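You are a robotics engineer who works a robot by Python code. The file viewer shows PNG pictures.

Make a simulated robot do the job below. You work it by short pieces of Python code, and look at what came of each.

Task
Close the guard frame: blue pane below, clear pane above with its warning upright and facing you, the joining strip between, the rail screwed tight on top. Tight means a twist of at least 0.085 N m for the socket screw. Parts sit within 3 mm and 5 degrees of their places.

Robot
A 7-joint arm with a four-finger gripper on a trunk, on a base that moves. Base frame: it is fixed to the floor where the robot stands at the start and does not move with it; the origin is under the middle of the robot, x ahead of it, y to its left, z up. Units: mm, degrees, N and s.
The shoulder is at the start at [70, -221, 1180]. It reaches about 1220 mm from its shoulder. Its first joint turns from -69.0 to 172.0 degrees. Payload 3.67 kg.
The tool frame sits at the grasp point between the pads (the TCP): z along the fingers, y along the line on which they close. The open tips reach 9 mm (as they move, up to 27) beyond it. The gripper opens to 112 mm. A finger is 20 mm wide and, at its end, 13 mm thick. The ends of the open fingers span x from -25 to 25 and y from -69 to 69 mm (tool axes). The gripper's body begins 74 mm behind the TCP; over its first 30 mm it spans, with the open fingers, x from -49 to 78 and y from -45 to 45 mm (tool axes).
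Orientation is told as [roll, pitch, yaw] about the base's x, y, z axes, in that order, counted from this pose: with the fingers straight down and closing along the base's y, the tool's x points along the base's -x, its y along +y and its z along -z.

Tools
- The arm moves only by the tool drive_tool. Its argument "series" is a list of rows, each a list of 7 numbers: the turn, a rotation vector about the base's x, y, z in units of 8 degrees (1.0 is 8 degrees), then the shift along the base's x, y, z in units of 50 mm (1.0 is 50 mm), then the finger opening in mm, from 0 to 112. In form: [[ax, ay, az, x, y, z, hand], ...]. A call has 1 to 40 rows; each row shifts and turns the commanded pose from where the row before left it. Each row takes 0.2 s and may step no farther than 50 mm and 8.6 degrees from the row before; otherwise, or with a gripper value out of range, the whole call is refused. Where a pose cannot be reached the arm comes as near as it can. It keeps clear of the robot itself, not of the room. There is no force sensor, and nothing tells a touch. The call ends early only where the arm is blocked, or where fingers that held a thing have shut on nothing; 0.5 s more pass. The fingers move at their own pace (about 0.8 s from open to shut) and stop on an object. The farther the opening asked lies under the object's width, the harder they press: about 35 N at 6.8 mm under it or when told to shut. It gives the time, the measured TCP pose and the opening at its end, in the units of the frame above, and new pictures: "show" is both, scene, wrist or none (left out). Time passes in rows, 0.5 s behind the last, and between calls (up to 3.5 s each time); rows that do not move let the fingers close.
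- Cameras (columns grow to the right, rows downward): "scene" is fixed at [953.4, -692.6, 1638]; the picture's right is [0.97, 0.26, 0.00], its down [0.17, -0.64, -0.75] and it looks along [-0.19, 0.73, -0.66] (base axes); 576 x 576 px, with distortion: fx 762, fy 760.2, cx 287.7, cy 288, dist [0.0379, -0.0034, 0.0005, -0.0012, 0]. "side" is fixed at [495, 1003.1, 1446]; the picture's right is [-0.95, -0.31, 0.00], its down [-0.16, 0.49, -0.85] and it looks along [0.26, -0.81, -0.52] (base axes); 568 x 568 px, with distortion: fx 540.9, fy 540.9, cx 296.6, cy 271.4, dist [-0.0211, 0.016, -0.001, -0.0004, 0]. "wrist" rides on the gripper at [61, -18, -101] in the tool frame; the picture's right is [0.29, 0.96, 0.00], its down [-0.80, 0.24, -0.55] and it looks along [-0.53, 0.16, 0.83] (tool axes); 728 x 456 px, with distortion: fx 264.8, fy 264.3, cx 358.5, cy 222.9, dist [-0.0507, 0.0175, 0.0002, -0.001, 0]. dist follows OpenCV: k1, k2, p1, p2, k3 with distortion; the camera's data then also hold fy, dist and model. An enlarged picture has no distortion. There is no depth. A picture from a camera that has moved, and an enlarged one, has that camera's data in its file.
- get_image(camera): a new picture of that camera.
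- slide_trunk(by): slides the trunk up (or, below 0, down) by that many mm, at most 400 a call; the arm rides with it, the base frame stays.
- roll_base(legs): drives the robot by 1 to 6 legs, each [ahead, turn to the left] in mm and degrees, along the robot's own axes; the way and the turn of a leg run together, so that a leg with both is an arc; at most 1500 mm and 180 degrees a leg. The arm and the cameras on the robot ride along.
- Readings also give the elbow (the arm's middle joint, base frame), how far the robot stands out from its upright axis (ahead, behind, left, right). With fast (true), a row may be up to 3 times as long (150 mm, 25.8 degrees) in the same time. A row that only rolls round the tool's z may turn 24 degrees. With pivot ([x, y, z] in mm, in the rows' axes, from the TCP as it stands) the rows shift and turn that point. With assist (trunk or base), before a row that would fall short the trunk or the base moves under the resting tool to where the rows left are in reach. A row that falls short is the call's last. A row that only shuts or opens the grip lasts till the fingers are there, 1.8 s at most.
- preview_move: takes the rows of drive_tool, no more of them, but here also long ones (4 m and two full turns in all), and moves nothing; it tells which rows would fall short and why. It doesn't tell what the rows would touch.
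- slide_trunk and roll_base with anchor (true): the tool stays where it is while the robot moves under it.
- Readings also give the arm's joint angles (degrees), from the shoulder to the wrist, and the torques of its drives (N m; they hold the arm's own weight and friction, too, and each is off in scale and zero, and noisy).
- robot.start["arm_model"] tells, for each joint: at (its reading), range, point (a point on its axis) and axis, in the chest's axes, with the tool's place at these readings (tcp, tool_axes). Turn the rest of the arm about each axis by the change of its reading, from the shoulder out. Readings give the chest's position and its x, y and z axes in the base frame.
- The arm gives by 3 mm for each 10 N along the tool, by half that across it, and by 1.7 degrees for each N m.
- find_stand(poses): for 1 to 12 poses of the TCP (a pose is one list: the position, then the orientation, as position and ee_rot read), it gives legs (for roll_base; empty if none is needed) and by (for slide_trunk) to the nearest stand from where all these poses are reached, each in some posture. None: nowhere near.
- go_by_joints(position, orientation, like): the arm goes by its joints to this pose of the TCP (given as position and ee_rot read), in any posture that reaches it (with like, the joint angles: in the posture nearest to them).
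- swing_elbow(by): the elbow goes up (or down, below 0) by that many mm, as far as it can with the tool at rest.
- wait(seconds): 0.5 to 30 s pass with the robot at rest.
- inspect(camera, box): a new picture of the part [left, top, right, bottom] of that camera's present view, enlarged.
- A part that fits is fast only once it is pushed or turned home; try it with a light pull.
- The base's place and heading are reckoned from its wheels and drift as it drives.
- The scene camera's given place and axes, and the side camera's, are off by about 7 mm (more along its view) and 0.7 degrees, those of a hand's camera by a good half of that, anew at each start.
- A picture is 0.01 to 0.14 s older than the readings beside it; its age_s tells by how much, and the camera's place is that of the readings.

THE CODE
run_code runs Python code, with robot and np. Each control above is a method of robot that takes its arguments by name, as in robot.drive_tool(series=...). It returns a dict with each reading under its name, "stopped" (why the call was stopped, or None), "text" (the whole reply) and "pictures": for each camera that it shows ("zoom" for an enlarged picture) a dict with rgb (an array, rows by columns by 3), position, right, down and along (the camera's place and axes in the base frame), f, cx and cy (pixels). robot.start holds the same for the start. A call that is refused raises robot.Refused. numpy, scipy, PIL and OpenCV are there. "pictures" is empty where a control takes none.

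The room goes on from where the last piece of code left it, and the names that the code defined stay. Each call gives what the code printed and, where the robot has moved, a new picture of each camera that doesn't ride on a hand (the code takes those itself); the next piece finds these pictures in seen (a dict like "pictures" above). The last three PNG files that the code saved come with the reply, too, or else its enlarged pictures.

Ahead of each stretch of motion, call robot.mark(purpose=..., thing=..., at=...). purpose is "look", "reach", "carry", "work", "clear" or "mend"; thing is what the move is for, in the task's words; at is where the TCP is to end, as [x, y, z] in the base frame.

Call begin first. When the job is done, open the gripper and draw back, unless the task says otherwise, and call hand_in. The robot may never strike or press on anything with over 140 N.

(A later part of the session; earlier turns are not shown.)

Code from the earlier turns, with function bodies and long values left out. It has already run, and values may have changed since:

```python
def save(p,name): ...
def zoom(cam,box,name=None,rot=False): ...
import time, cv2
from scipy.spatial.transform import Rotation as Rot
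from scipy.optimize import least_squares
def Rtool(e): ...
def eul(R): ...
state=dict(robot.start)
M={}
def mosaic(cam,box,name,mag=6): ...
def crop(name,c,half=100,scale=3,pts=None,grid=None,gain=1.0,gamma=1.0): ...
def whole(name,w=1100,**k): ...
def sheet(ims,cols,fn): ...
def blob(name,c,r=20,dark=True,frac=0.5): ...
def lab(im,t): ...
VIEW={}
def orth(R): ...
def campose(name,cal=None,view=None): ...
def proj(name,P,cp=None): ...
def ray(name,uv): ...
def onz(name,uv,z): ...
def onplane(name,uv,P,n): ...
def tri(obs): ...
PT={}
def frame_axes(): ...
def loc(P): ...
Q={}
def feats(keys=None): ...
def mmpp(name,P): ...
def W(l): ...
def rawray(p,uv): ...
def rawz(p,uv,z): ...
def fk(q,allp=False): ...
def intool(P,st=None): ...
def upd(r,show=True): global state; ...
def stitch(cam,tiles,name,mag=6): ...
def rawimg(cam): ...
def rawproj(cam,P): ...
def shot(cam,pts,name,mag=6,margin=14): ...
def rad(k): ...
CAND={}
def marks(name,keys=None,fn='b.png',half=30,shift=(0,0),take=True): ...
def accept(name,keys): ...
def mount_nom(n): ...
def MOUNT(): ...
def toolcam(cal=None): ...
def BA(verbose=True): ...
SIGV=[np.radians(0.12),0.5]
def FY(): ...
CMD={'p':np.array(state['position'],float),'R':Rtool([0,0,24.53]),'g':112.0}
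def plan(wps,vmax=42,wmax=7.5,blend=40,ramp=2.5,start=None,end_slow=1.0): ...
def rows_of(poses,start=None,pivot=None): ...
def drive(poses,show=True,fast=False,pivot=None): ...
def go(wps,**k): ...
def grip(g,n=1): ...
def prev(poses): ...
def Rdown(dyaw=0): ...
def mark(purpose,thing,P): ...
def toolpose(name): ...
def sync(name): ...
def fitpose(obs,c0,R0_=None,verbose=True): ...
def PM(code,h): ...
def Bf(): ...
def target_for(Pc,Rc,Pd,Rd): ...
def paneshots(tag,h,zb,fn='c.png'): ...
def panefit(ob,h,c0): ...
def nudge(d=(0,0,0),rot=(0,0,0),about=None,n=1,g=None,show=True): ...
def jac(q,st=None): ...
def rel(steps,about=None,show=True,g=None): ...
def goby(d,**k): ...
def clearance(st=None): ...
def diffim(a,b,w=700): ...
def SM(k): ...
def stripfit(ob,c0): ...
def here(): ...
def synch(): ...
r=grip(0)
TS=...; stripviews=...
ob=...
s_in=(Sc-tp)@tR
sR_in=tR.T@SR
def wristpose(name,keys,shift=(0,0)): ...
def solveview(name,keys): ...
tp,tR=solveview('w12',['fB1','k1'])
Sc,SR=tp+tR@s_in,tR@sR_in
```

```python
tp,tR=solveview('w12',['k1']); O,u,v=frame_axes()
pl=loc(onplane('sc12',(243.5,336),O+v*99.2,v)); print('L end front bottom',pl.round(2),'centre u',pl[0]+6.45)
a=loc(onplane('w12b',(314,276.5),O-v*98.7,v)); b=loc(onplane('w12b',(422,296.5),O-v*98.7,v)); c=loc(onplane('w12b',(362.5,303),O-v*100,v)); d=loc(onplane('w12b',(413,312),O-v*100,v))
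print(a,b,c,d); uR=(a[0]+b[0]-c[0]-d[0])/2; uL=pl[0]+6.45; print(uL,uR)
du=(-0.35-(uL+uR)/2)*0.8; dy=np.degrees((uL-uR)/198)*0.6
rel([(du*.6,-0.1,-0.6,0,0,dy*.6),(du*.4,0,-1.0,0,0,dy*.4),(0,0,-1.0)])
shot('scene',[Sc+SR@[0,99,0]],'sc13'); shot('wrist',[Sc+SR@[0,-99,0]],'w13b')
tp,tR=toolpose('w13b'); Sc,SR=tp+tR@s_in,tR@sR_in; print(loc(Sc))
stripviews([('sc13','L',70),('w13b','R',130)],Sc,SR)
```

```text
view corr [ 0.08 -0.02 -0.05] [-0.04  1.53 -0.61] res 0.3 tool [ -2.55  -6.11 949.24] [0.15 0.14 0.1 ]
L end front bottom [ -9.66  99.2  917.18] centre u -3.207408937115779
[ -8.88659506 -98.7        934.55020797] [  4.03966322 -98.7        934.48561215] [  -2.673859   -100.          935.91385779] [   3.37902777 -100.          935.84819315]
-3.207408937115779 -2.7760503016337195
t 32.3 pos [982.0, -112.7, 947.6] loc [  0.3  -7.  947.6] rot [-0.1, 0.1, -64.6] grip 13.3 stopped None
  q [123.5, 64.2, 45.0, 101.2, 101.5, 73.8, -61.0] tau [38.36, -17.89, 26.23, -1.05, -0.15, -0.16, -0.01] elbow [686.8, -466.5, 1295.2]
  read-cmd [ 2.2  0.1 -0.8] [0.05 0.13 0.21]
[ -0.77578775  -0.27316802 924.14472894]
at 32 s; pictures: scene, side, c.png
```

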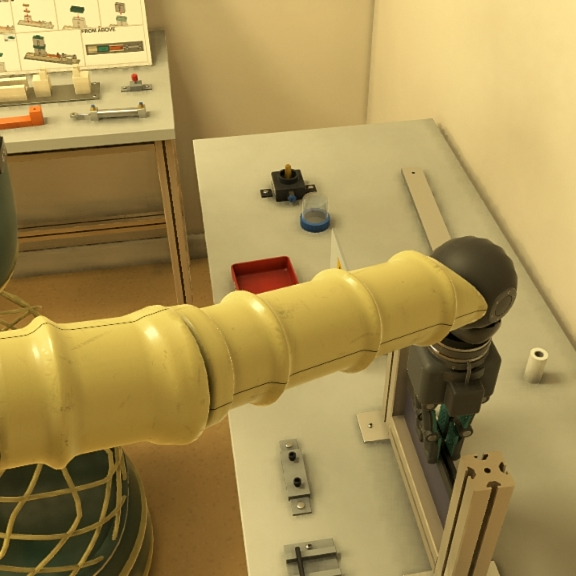

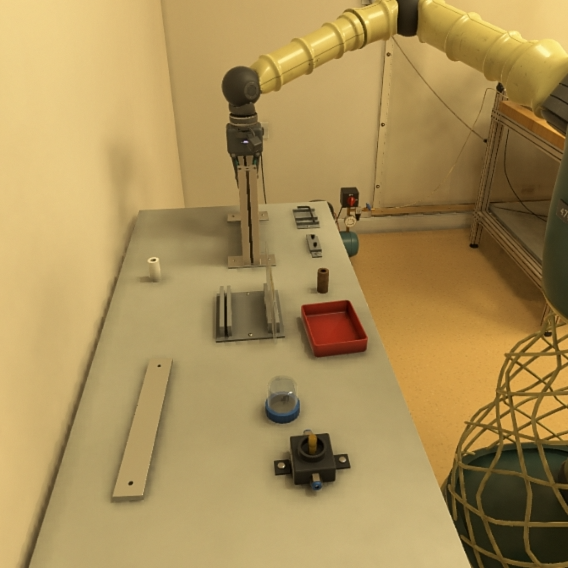

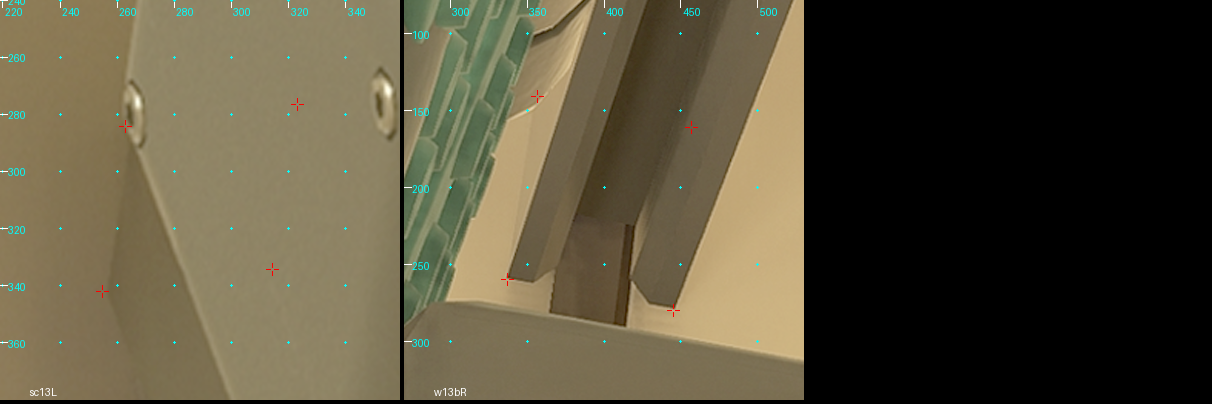

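```python
mark('work','joining strip',W((0,-7,940)))
rel([(0,0,-1.5),(0,0,-2.2),(0,0,-2.2),(0,0,-2),(0,0,-1.2)])
shot('scene',[Sc+SR@[0,99,0]],'sc14'); shot('wrist',[Sc+SR@[0,-99,-7]],'w14b')
tp,tR=toolpose('w14b'); Sc,SR=tp+tR@s_in,tR@sR_in; print(loc(Sc))
stripviews([('sc14','L',70),('w14b','R',130)],Sc,SR)
```

```text
t 33.7 pos [982.0, -113.6, 942.2] loc [ -0.   -7.9 942.2] rot [-0.1, -0.1, -64.6] grip 13.3 stopped None
  q [123.2, 64.1, 44.8, 101.4, 100.9, 73.3, -60.6] tau [35.2, -16.44, 22.25, -0.7, -0.05, -0.15, 0.03] elbow [685.5, -465.0, 1296.5]
  read-cmd [ 2.2 -0.8  2.9] [-0.13  0.05  0.21]
[ -1.30196152  -0.33456018 917.01366767]
at 34 s; pictures: scene, side, c.png
```

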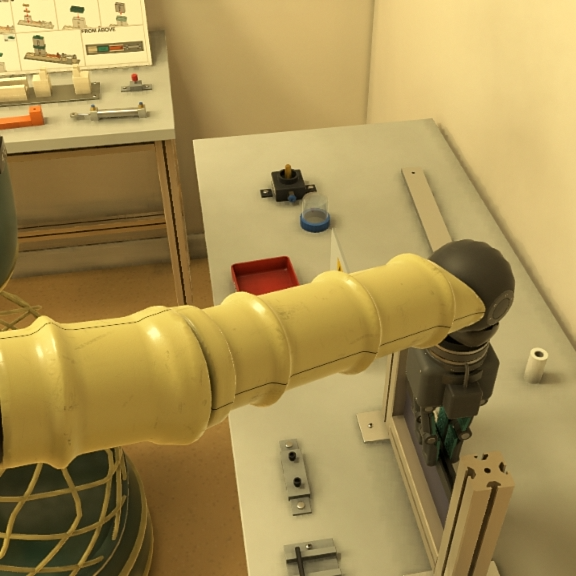

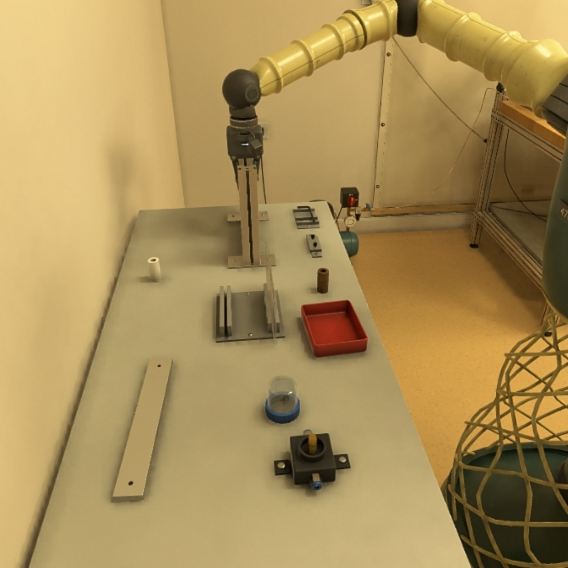

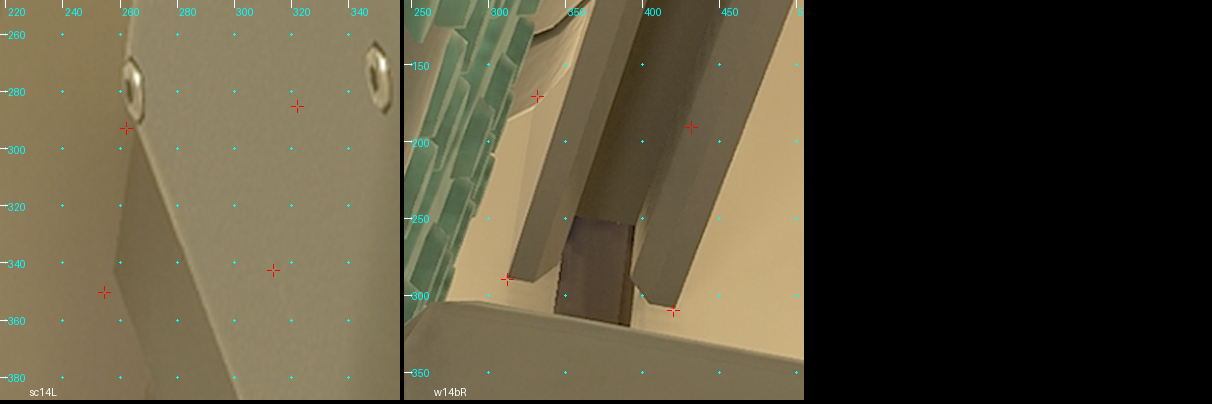

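```python
for n,uv in [('sc12',(243.5,336)),('sc13',(256.7,342)),('sc14',(257.7,343))]: print(n,loc(onplane(n,uv,O+v*98.8,v)).round(2))
marks('w14',keys=['k1']); tp,tR=solveview('w14',['k1']); print(loc(tp+tR@s_in))
shot('side',[tp+[0,0,90]],'sd14')
sheet([crop('sc14',(275,350),50,7,gamma=1.0,gain=1.6),whole('sd14',700,gamma=.6)],2,'c.png')
```

```text
sc12 [ -9.81  98.8  917.65]
sc13 [ -6.73  98.8  915.19]
sc14 [ -7.29  98.8  909.64]
view corr [ 0.03  0.   -0.03] [-0.19  0.44 -0.2 ] res 0.1 tool [ -1.19  -6.82 939.5 ] [-0.2   0.15  0.12]
[ -1.27692579   0.15812411 916.82094239]
at 34 s; pictures: b.png, c.png
```

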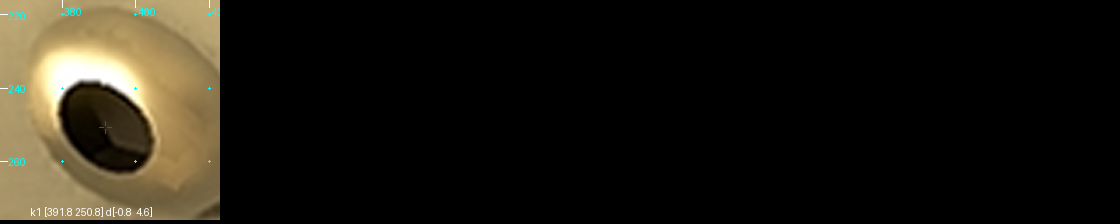

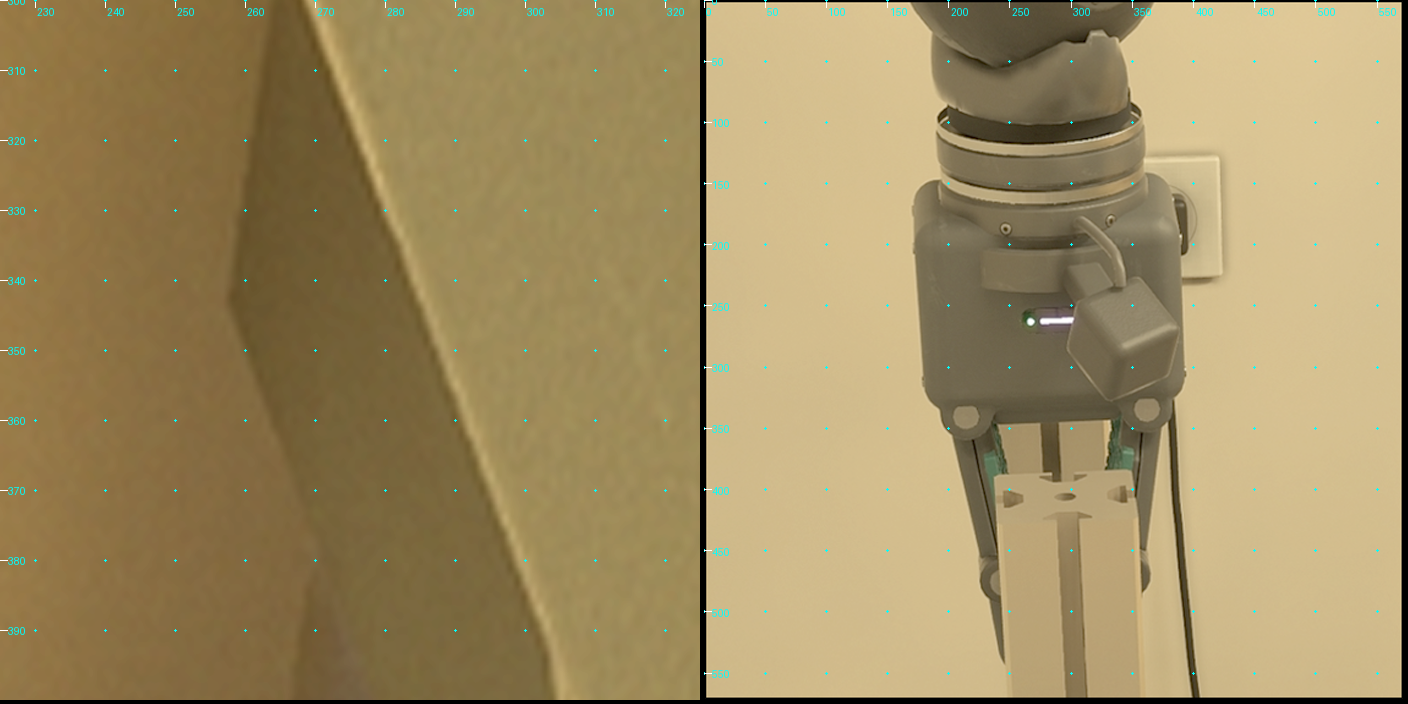

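```python
mark('clear','joining strip',W((0,-7,1080)))
rel([(0,0,2.0)],g=28,show=False); 
synch(); feats(['cl_t'])
cc=(Q['cl_tL_f']+Q['cl_tL_b']+Q['cl_tR_f']+Q['cl_tR_b'])/4; cl=loc(cc); print(cl, state['grip_width'])
if state['grip_width']>22:
    mark('reach','clear pane',W((cl[0],cl[1],cl[2]-3)))
    go([(W((-1,-7,1090)),Rdown(),28),(W((cl[0],cl[1]-20,1090)),Rdown(),28),(W((cl[0],cl[1],985)),Rdown(),28),(W((cl[0],cl[1],952)),Rdown(),28)],blend=[60,70,20])
    clearance()
    def checkpts(tag,L,fn='c.png',cols=4,gamma=.7,sz=180):
        for cam,pre in (('scene','sc'),('side','sd'),('wrist','w')):
            c=[np.mean(p,0) for cm,p,hf in L if cm==cam]
            if c: shot(cam,c,pre+tag)
        sheet([lab(crop(n,proj(n,np.mean(p,0)),hf,sz/hf,proj(n,np.array(p)),gamma=gamma),n) for cm,p,hf in L for n in [{'scene':'sc','side':'sd','wrist':'w'}[cm]+tag]],cols,fn)
    S0=W((-0.4,0,917.5))
    checkpts('15',[('scene',[Q['cl_tR_f'],Q['cl_tR_b']],40),('side',[Q['cl_tL_f'],Q['cl_tL_b']],40),('wrist',[Q['cl_tR_f'],Q['cl_tR_b']],80),('scene',[S0+Bf()@SM(a+'L'+b) for a in 'tb' for b in 'fb'],60),('scene',[S0+Bf()@(np.array(SM(a+'R'+b))+[0,60,0]) for a in 'tb' for b in 'fb'],60)],cols=3)
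```

```text
true tool [  1.65  -8.93 939.26] [-0.04  0.31  0.13] vs cmd [ 3.34 -2.74 -2.03] [0.27 0.17 0.19]
cl_tL_f [764.4 271.8 909.5] [0.16, 0.16] [-32.5 433.5 909.5]
cl_tL_b [768.6 273.9 909.7] [0.01, 0.01] [-27.7 433.6 909.7]
cl_tR_f [852.9  84.6 909.7] [0.0, 0.0] [-32.3 226.5 909.7]
cl_tR_b [857.1  86.6 909.7] [0.01, 0.01] [-27.6 226.5 909.7]
[-30.01230023 330.04863894 909.64468538] 28.7
t 38.5 pos [807.3, 178.7, 955.9] loc [-33.4 331.  955.9] rot [0.0, -0.2, -64.6] grip 28.7 stopped None
  q [120.0, 38.1, 51.6, 113.7, 105.4, 64.7, -26.6] tau [46.19, -5.51, 23.43, -2.61, -0.14, -0.22, 0.02] elbow [761.2, -254.6, 1375.6]
  read-cmd [-3.5 -0.5  3.9] [-0.18 -0.09  0.15]
elbow loc [-260.  -41. 1376.] forearm clearance A,B [np.float64(178.0), np.float64(312.0)]
at 38 s; pictures: scene, side, c.png
```

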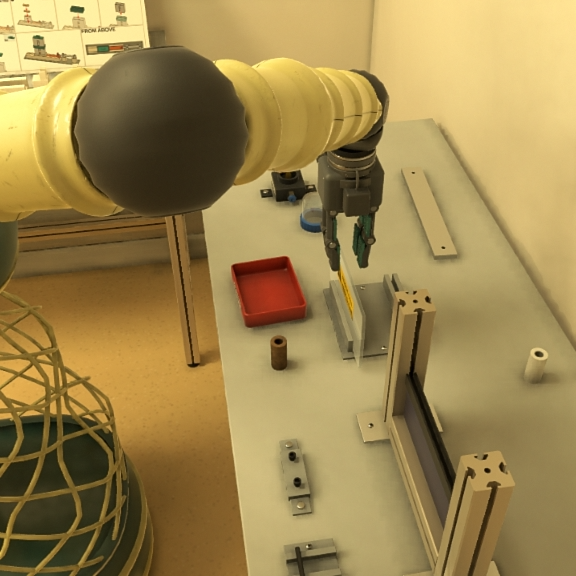

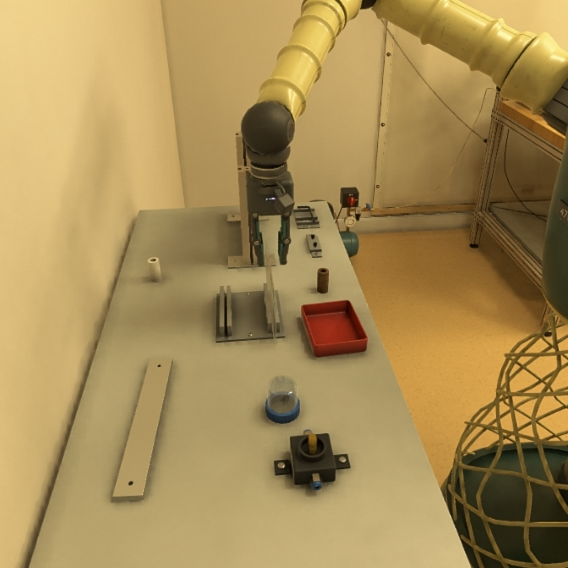

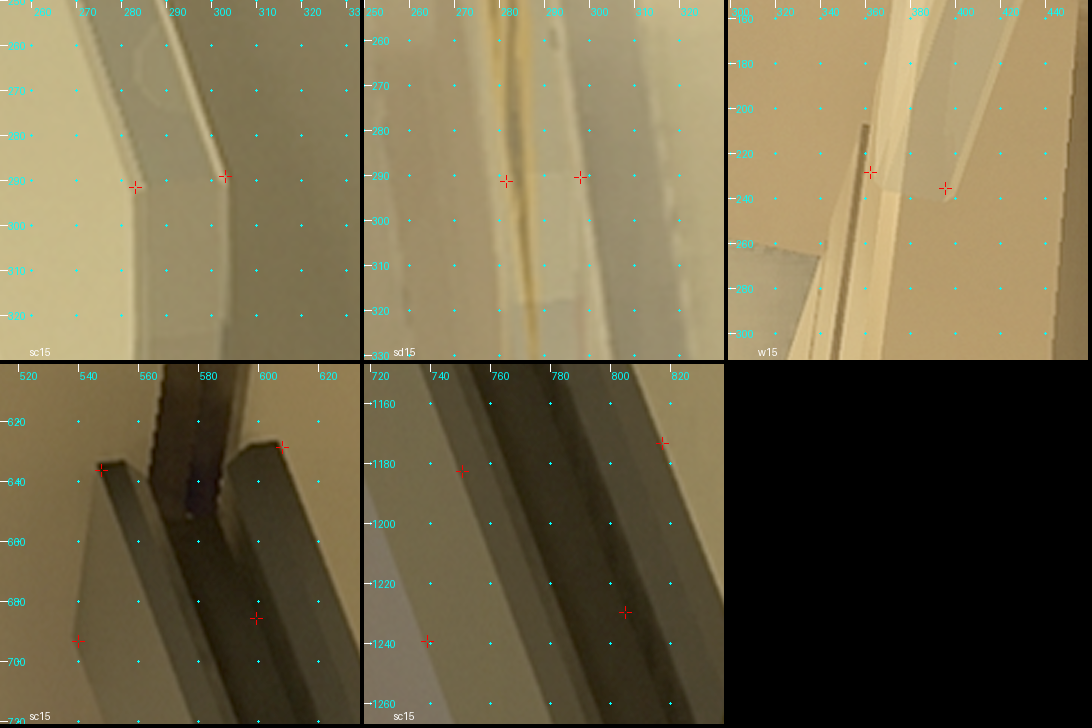

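```python
synch()
go([(W((cl[0],cl[1],935)),Rdown(),24),(W((cl[0],cl[1],cl[2]-3)),Rdown(),20)],vmax=18,ramp=1.5)
tp,tR=here(); print(loc(tp))
if abs(loc(tp)[0]-cl[0])<2.5:
    r=grip(0); tp,tR=here(); c_in=(cc-[0,0,52.5]-tp)@tR; print(loc(tp),c_in)
    if 1<r['grip_width']<8:
        zt=PT['hA'][2]; zh=zt+c_in[2]+52.5
        mark('carry','clear pane',W((0,0,1022)))
        go([(W((cl[0],cl[1],950)),None,0),(W((cl[0]+2,cl[1]-5,zh+32)),None,0),(W((0,-c_in[0],zh+32)),None,0),(W((0,-c_in[0],zh+5)),None,0)],blend=[10,70,22],ramp=3,end_slow=1.6)
        paneshots('16',52.5,zt+5)
```

```text
true tool [-32.63 330.07 954.74] [ 0.03 -0.3   0.04] vs cmd [-2.61  0.02  2.74] [-0.26 -0.15  0.04]
t 40.0 pos [811.2, 182.6, 906.2] loc [-28.2 332.9 906.2] rot [-0.1, 0.1, -64.9] grip 19.1 stopped None
  q [116.5, 36.8, 50.0, 112.7, 102.3, 61.2, -25.3] tau [48.06, -5.05, 22.98, -1.38, -0.02, -0.07, -0.05] elbow [773.1, -241.8, 1350.6]
  read-cmd [ 0.4  3.4 -0.4] [ 0.05  0.13 -0.15]
[-29.00054848 332.29516613 905.75101336]
t 40.8 pos [811.5, 182.2, 906.1] loc [-28.1 332.4 906.1] rot [0.0, 0.2, -64.9] grip 5.4 stopped None
  q [116.4, 36.9, 50.0, 112.7, 102.3, 61.2, -25.4] tau [47.33, -5.12, 22.8, -1.52, -0.15, -0.14, -0.02] elbow [773.1, -241.8, 1350.6]
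  read-cmd [ 0.7  3.  -0.5] [ 0.18  0.09 -0.15]
[-29.38857482 331.62922833 905.40823519] [-1.69464162 -0.46356315 48.26148398]
t 45.6 pos [977.5, -102.7, 1134.5] loc [   0.5    3.9 1134.5] rot [-0.1, 0.2, -64.9] grip 5.4 stopped None
  q [135.1, 62.4, 50.4, 98.5, 109.4, 89.2, -61.6] tau [38.78, -22.63, 27.1, -3.07, -0.11, -0.16, -0.04] elbow [662.2, -469.3, 1351.2]
  read-cmd [-0.5  2.2 -0.5] [ 0.14  0.18 -0.15]
at 46 s; pictures: scene, side, c.png
```

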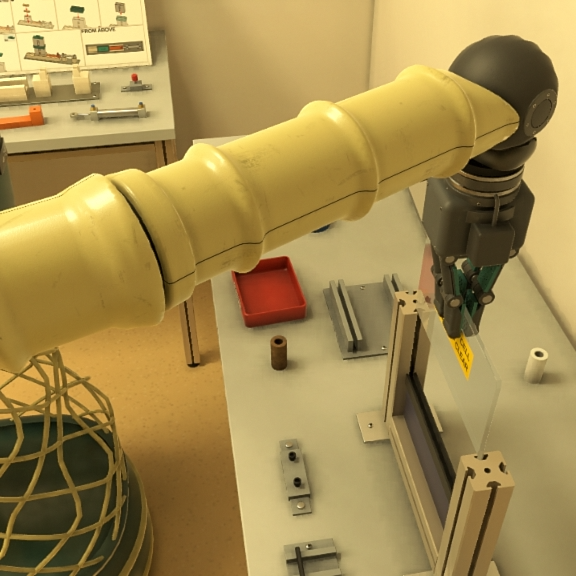

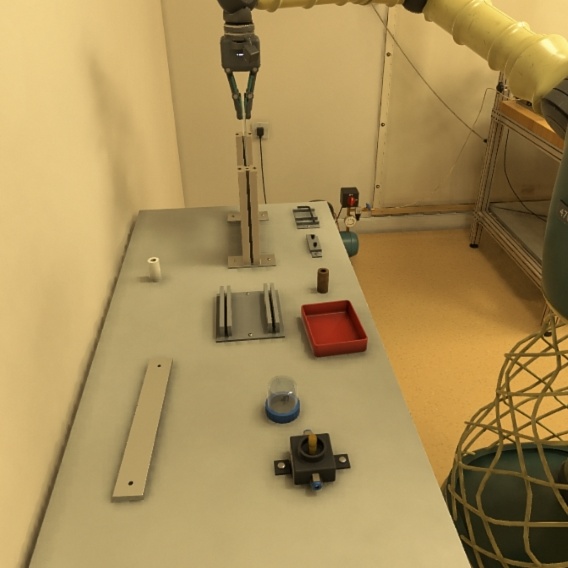

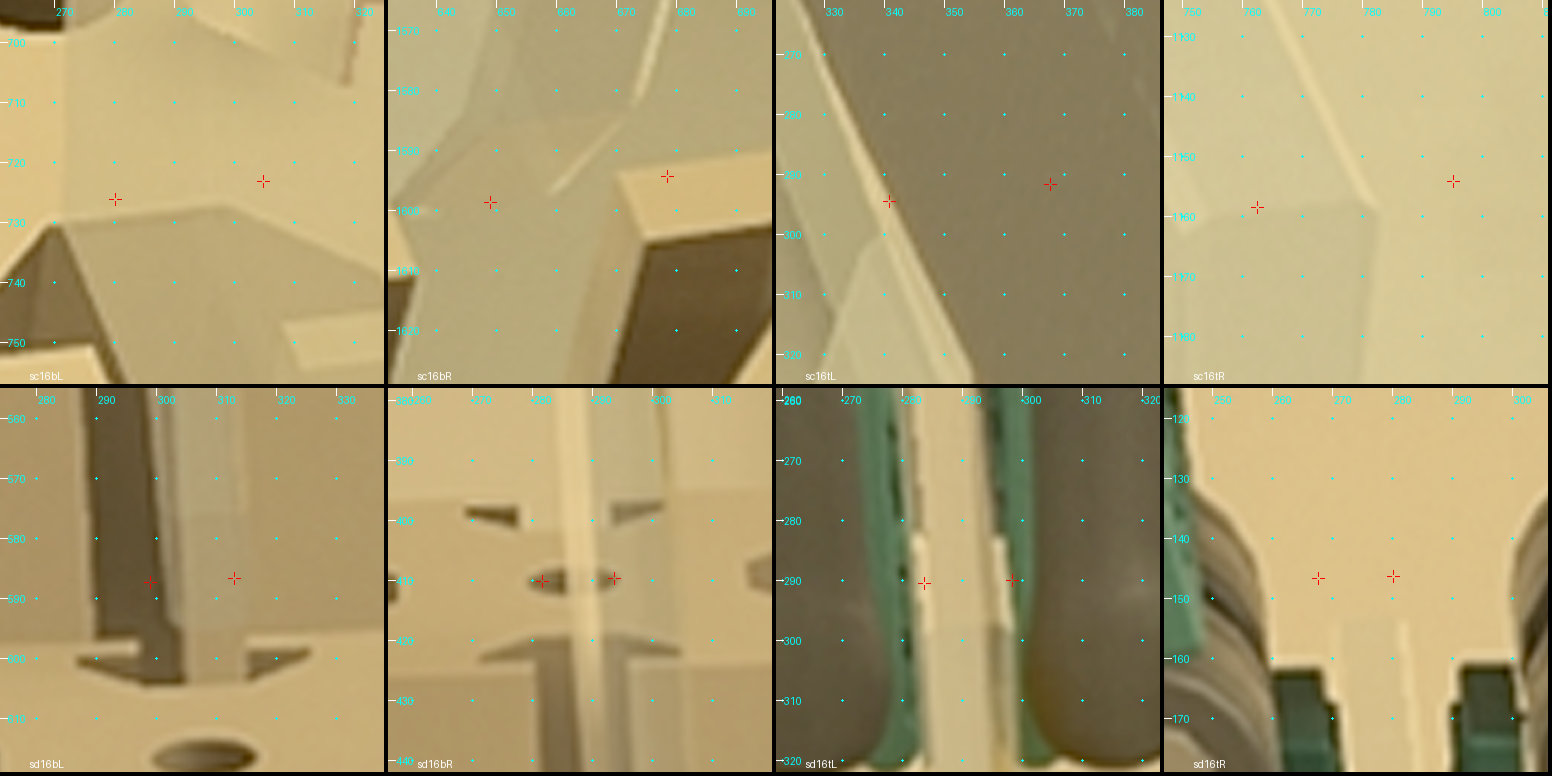

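```python
def ccrop(name,c,half,scale,pts=None):
    m=M[name]; x0,y0=int(round(c[0]-half)),int(round(c[1]-half)); old=m['rgb']
    g=cv2.GaussianBlur(old.astype(np.float32),(0,0),0.8)
    sub=g[max(y0,0):y0+2*half,max(x0,0):x0+2*half].reshape(-1,3); med=np.median(sub,0)
    m['rgb']=(128+120*np.tanh((g-med)/22)).astype(np.uint8)
    try: im=crop(name,c,half,scale,pts)
    finally: m['rgb']=old
    return im
def paneshow(tag,h,Pc,Rc,fn='c.png',L=(('sc','bL'),('sc','bR'),('sc','tR'),('sd','bL'),('sd','tL'),('sd','tR'))):
    ims=[]
    for pre,k in L:
        n=pre+tag; pts=proj(n,np.array([Pc+Rc@PM(kk+k[1]+s,h) for kk in ('bl' if k[0]=='b' else 'tu') for s in 'fb']))
        ims.append(lab(ccrop(n,pts[:2].mean(0),32,6,pts),n+k))
    sheet(ims,3,fn)
ob={'sc16':{'bLf':(271,729),'bRb':(661,1598),'lRb':(674,1583.5),'lRf':(645,1587),'tLf':(338,299.5),'tRb':(783.5,1157)},
'sd16':{'bLb':(301.7,595.2),'bLf':(316,594.8),'tLb':(283.5,298),'tLf':(298,297.5),'tRb':(270.5,153.5),'tRf':(283,153)}}
Pc,Rc=panefit(ob,52.5,(0,0,1086)); paneshow('16',52.5,Pc,Rc)
```

```text
centre [  -1.      1.44 1084.54] rot(u,v,z) [ 0.01  0.74 -0.31] res [1.1 1.2 1.5 0.6 0.5 1.5 1.1 1.  0.5 0.3 0.1 0.1]
bL [  -1.11  105.15 1032.06]
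bR [  -2.25 -102.24 1032.03]
at 46 s; pictures: c.png
```

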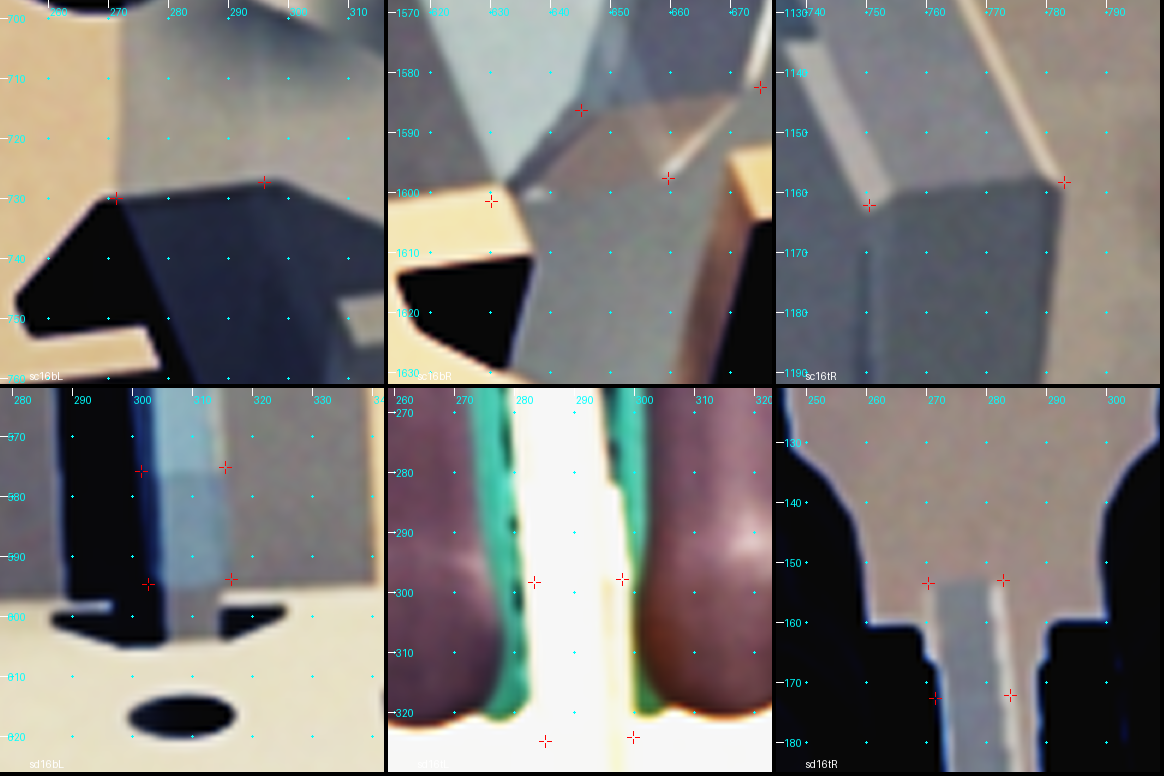

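```python
bot=Pc+Rc@[0,0,-52.5]
rel([(0.7,-0.45,-0.7,0,-0.25,0.12),(0.55,-0.35,-0.9,0,-0.2,0.09)],about=bot)
paneshots('17',52.5,zt+1.2,'b.png'); paneshow('17',52.5,W((0,0,zt+1.2+52.5)),Bf())
```

```text
t 46.5 pos [978.6, -101.8, 1133.3] loc [   1.9    4.3 1133.3] rot [0.4, 0.2, -64.9] grip 5.4 stopped None
  q [135.1, 62.6, 50.4, 98.7, 109.0, 88.7, -61.6] tau [38.28, -22.54, 27.29, -3.48, -0.16, -0.15, 0.0] elbow [661.2, -467.0, 1348.6]
  read-cmd [-0.1  3.7 -0.2] [ 0.16  0.13 -0.36]
at 46 s; pictures: scene, side, b.png, c.png
```

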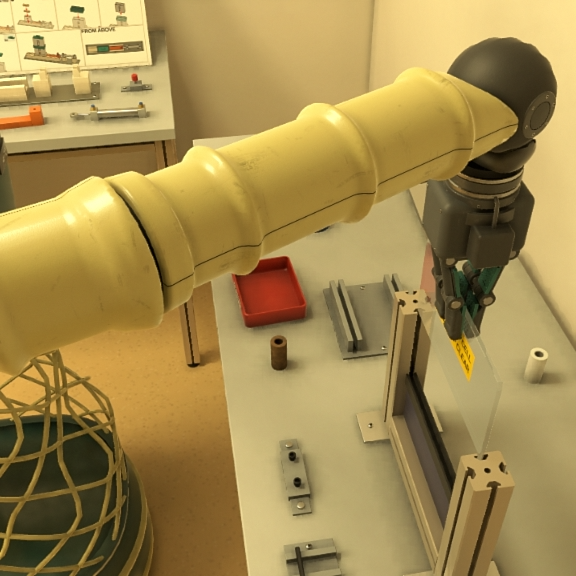

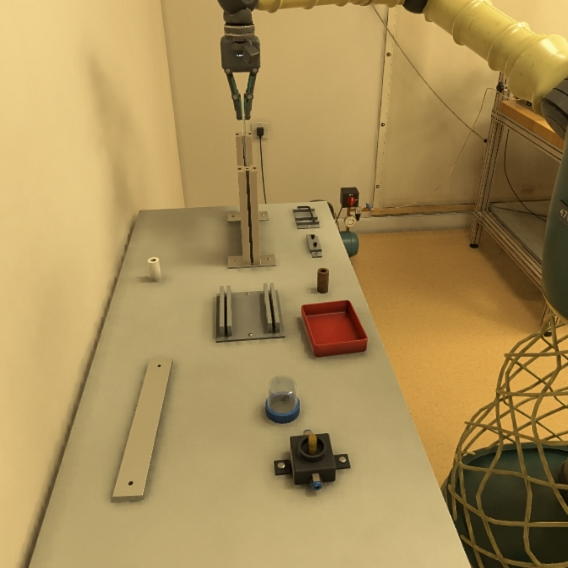

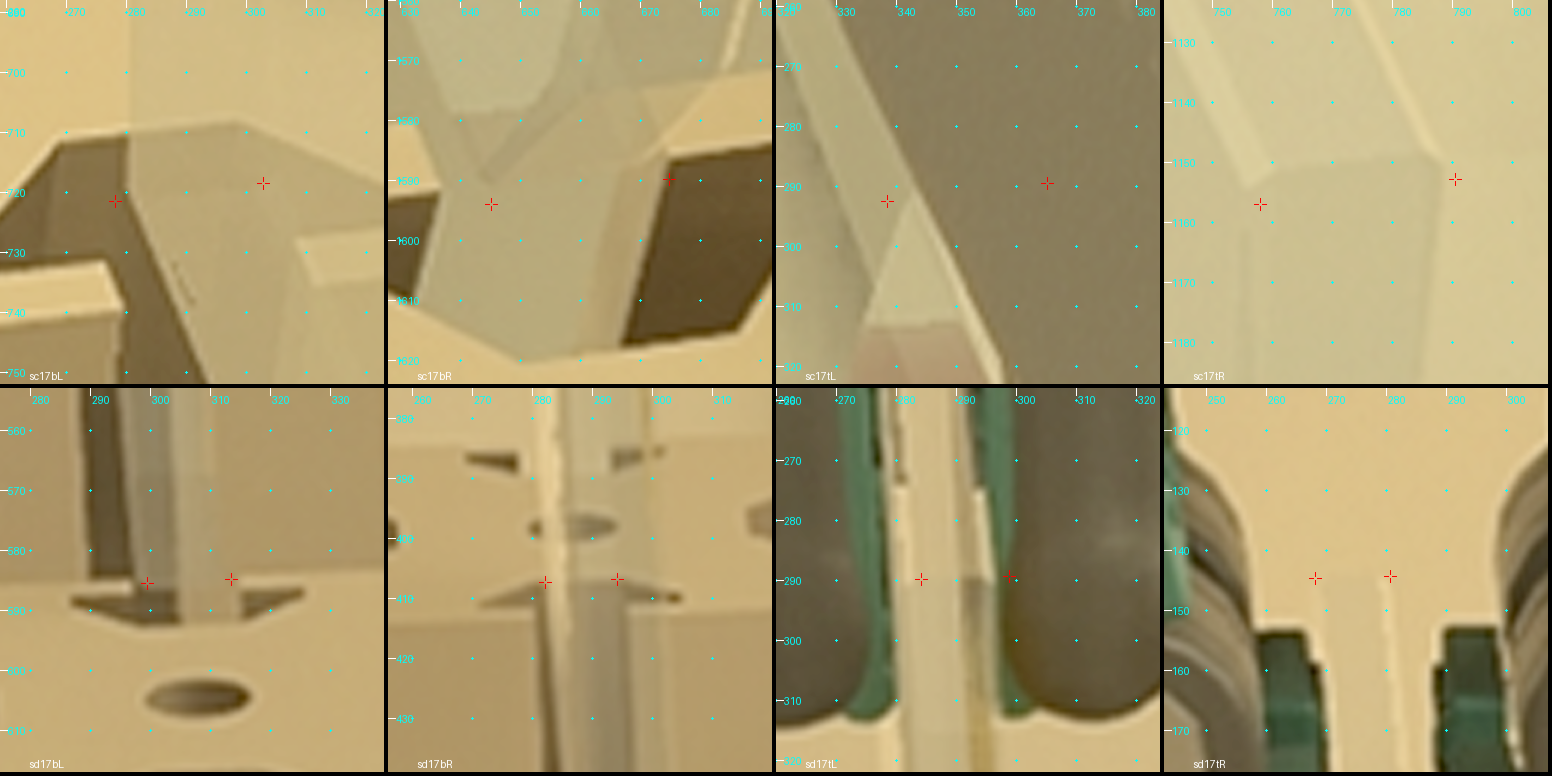

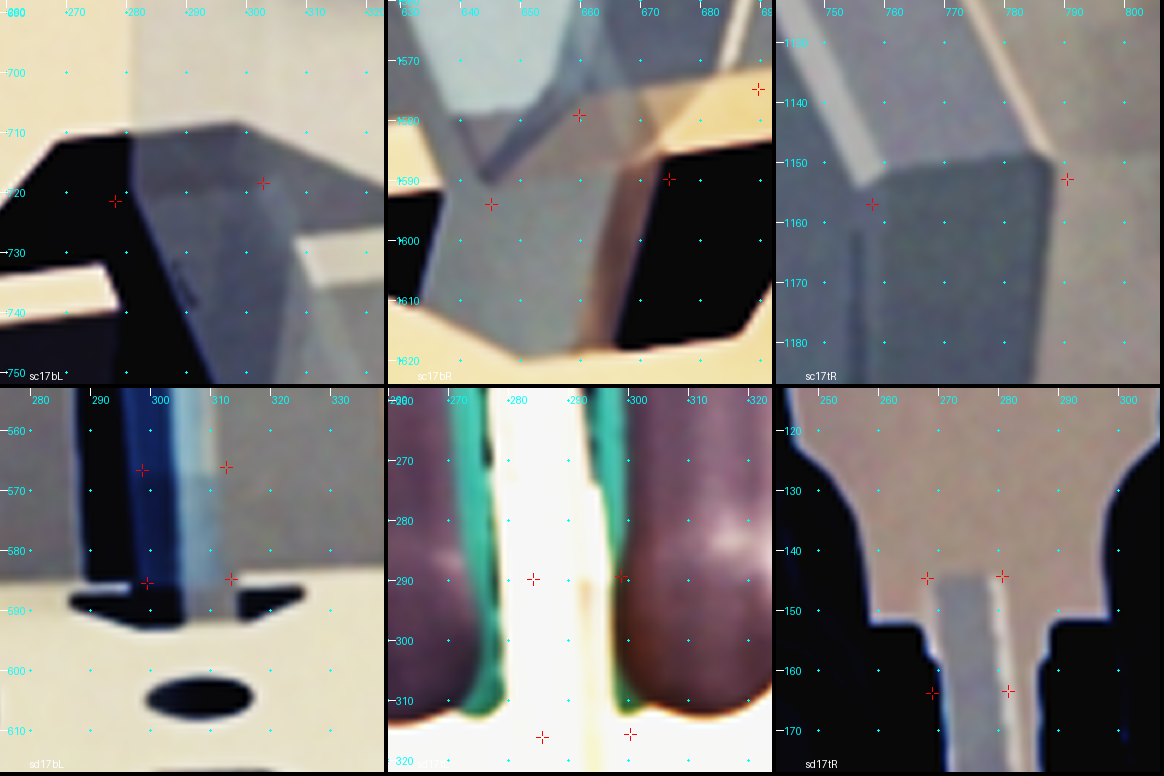

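```python
rel([(-0.25,-0.3,-1.0,0,0,0.1),(0,-0.1,-1.6),(0,0,-1.6)],about=bot)
paneshots('18',52.5,zt-3,'b.png')
```

```text
t 47.6 pos [979.0, -103.4, 1128.2] loc [   1.6    2.6 1128.2] rot [0.4, 0.2, -64.4] grip 5.4 stopped None
  q [134.9, 62.8, 50.3, 98.8, 108.8, 88.4, -62.1] tau [37.31, -22.82, 27.32, -3.33, 0.05, -0.19, -0.06] elbow [663.4, -468.7, 1349.1]
  read-cmd [ 0.4  2.5 -1.1] [0.16 0.13 0.04]
at 48 s; pictures: scene, side, b.png
```

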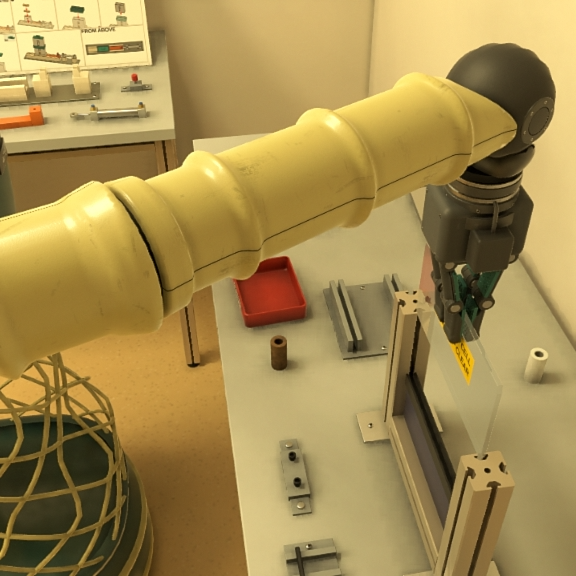

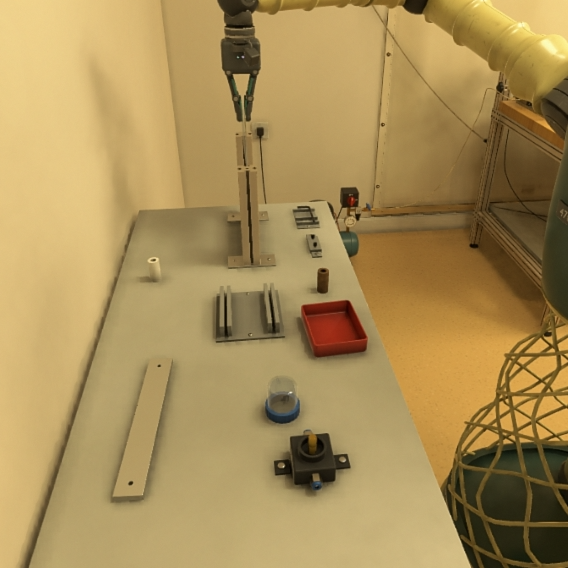

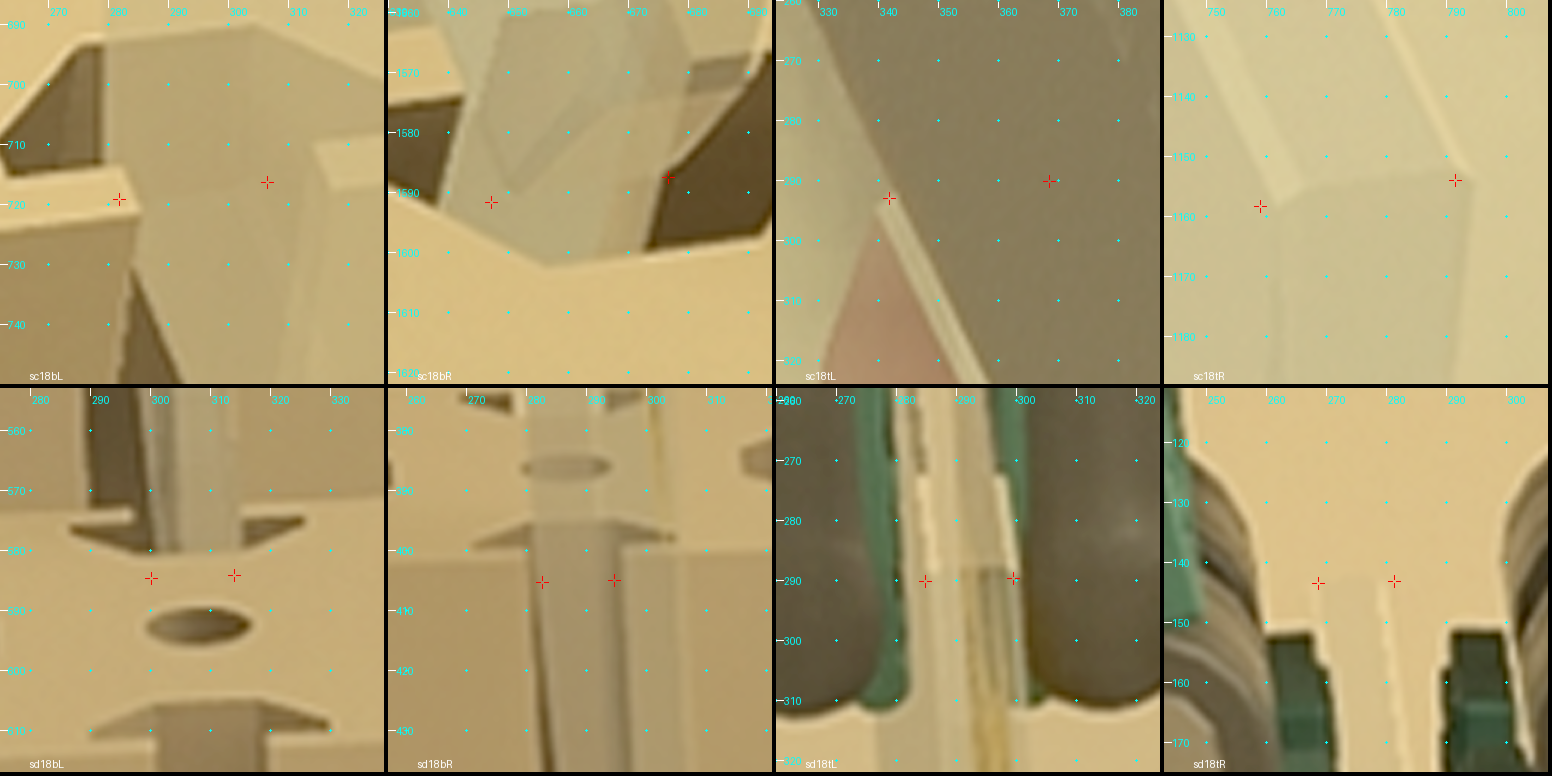

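```python
dz=[3,8,13,16,16,15,12,8,5,3.5,3,2.5,2,1.3,0.7]; print(sum(dz))
rel([(-0.2/len(dz),0,-d,0,0,-0.1/len(dz)) for d in dz])
C0=W((0,0,919.6+52.5))
shot('scene',[C0+Bf()@PM(k,52.5) for k in ['tLf','tRf','bLf']],'sc19'); shot('side',[C0+Bf()@PM(k,52.5) for k in ['tLf','tRf']],'sd19')
paneshow('19',52.5,C0,Bf(),L=(('sc','tL'),('sc','tR'),('sc','bL'),('sd','tR')))
```

```text
109.0
t 51.0 pos [978.3, -102.7, 1022.4] loc [   1.3    3.6 1022.4] rot [0.5, 0.2, -64.5] grip 5.4 stopped None
  q [128.1, 64.3, 48.1, 101.6, 104.0, 80.1, -60.6] tau [35.04, -18.97, 24.16, -1.92, -0.13, -0.05, 0.01] elbow [672.3, -471.8, 1316.5]
  read-cmd [-0.2  3.3  2.1] [0.2  0.04 0.04]
at 51 s; pictures: scene, side, c.png
```

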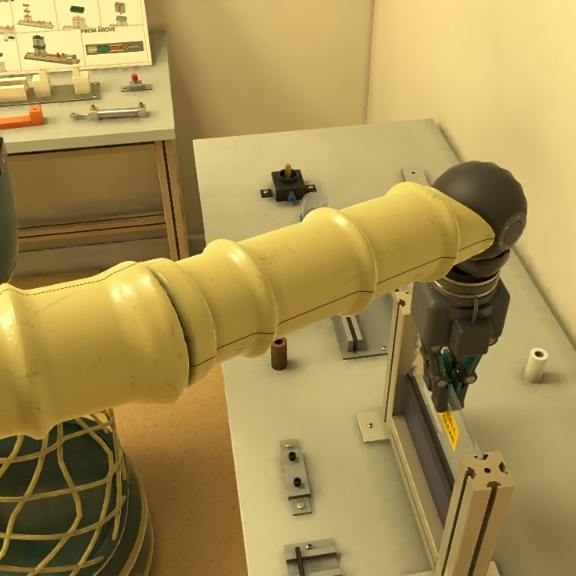

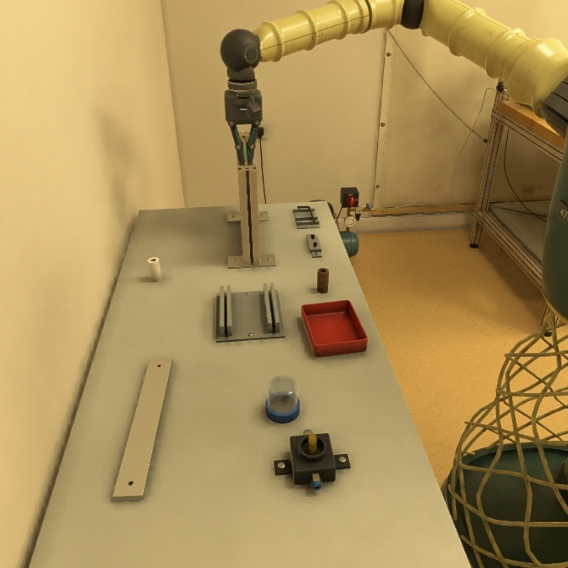

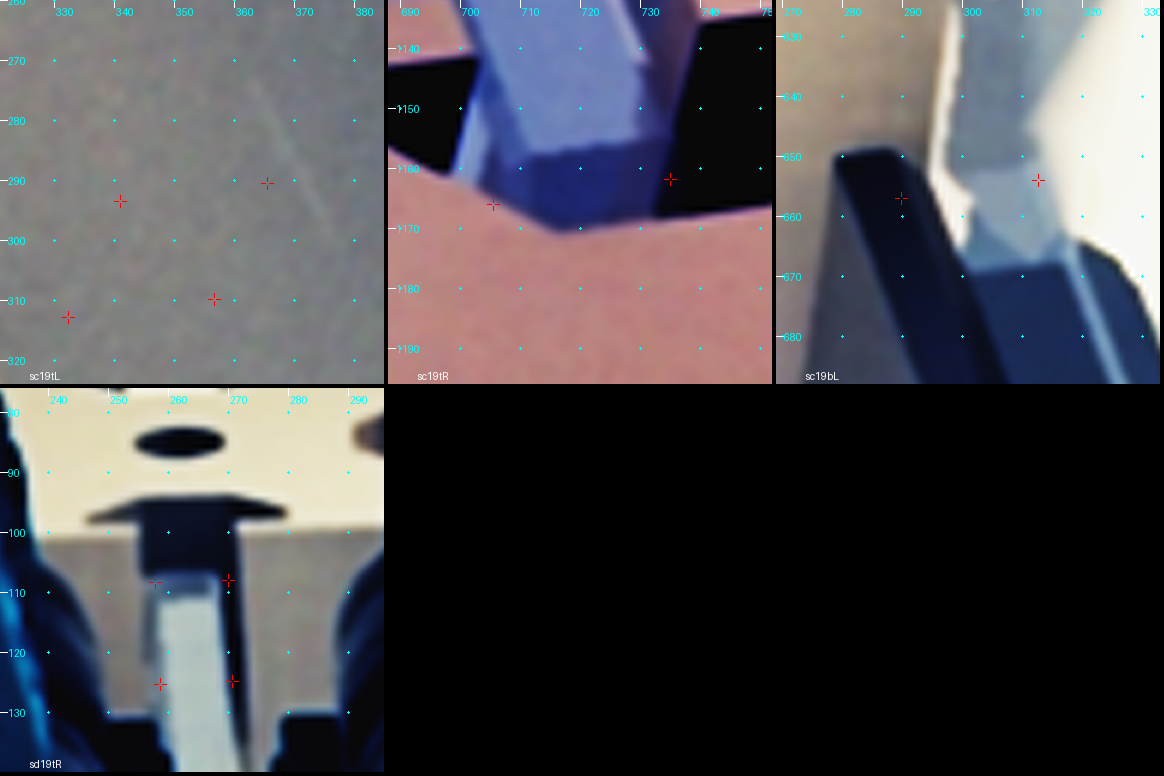

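```python
mark('clear','clear pane',W((0,3,1090)))
rel([(0,0,2.0)],g=22,show=False)
rc=(PT['r1']+PT['r2'])/2; rl=loc(rc); d=PT['r2']-PT['r1']; ryaw=np.degrees(np.arctan2(d[1],d[0]))-90-FY(); print(rl,ryaw,state['grip_width'])
CMD['p']=CMD['p']+Bf()@[0.7,1.5,-0.7]
if state['grip_width']>17:
    mark('reach','rail',W((rl[0],rl[1],827.5)))
    l=loc(CMD['p'])
    go([(W((l[0],l[1],1095)),Rdown(),24),(W((70,220,1095)),Rdown(),45),(W((rl[0],rl[1]-10,960)),Rdown(ryaw),62),(W((rl[0],rl[1],875)),Rdown(ryaw),62)],blend=[35,80,50])
    clearance()
    checkpts('20',[('scene',[PT['r1']],40),('side',[PT['r1']],40),('side',[PT['r2']],40),('wrist',[PT['r1']],80),('scene',[C0+Bf()@PM(k,52.5) for k in ['tLf','tLb']],40),('scene',[C0+Bf()@PM(k,52.5) for k in ['tRf','tRb']],40)],cols=3,sz=140)
```

```text
[183.89388342 594.14891331 809.10094449] -3.642792805078365 22.0
t 57.2 pos [890.9, 511.4, 873.6] loc [184.2 596.3 873.6] rot [0.3, -0.1, -68.2] grip 61.6 stopped None
  q [100.5, 2.6, 59.0, 62.9, 114.5, 68.8, -34.4] tau [62.52, 2.38, 20.72, -4.49, -0.05, -0.2, -0.02] elbow [758.2, 77.1, 1253.4]
  read-cmd [-0.7  2.  -1.4] [ 0.02 -0.32  0.19]
elbow loc [-121.  260. 1253.] forearm clearance A,B [np.float64(205.0), np.float64(371.0)]
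at 57 s; pictures: scene, side, c.png
```

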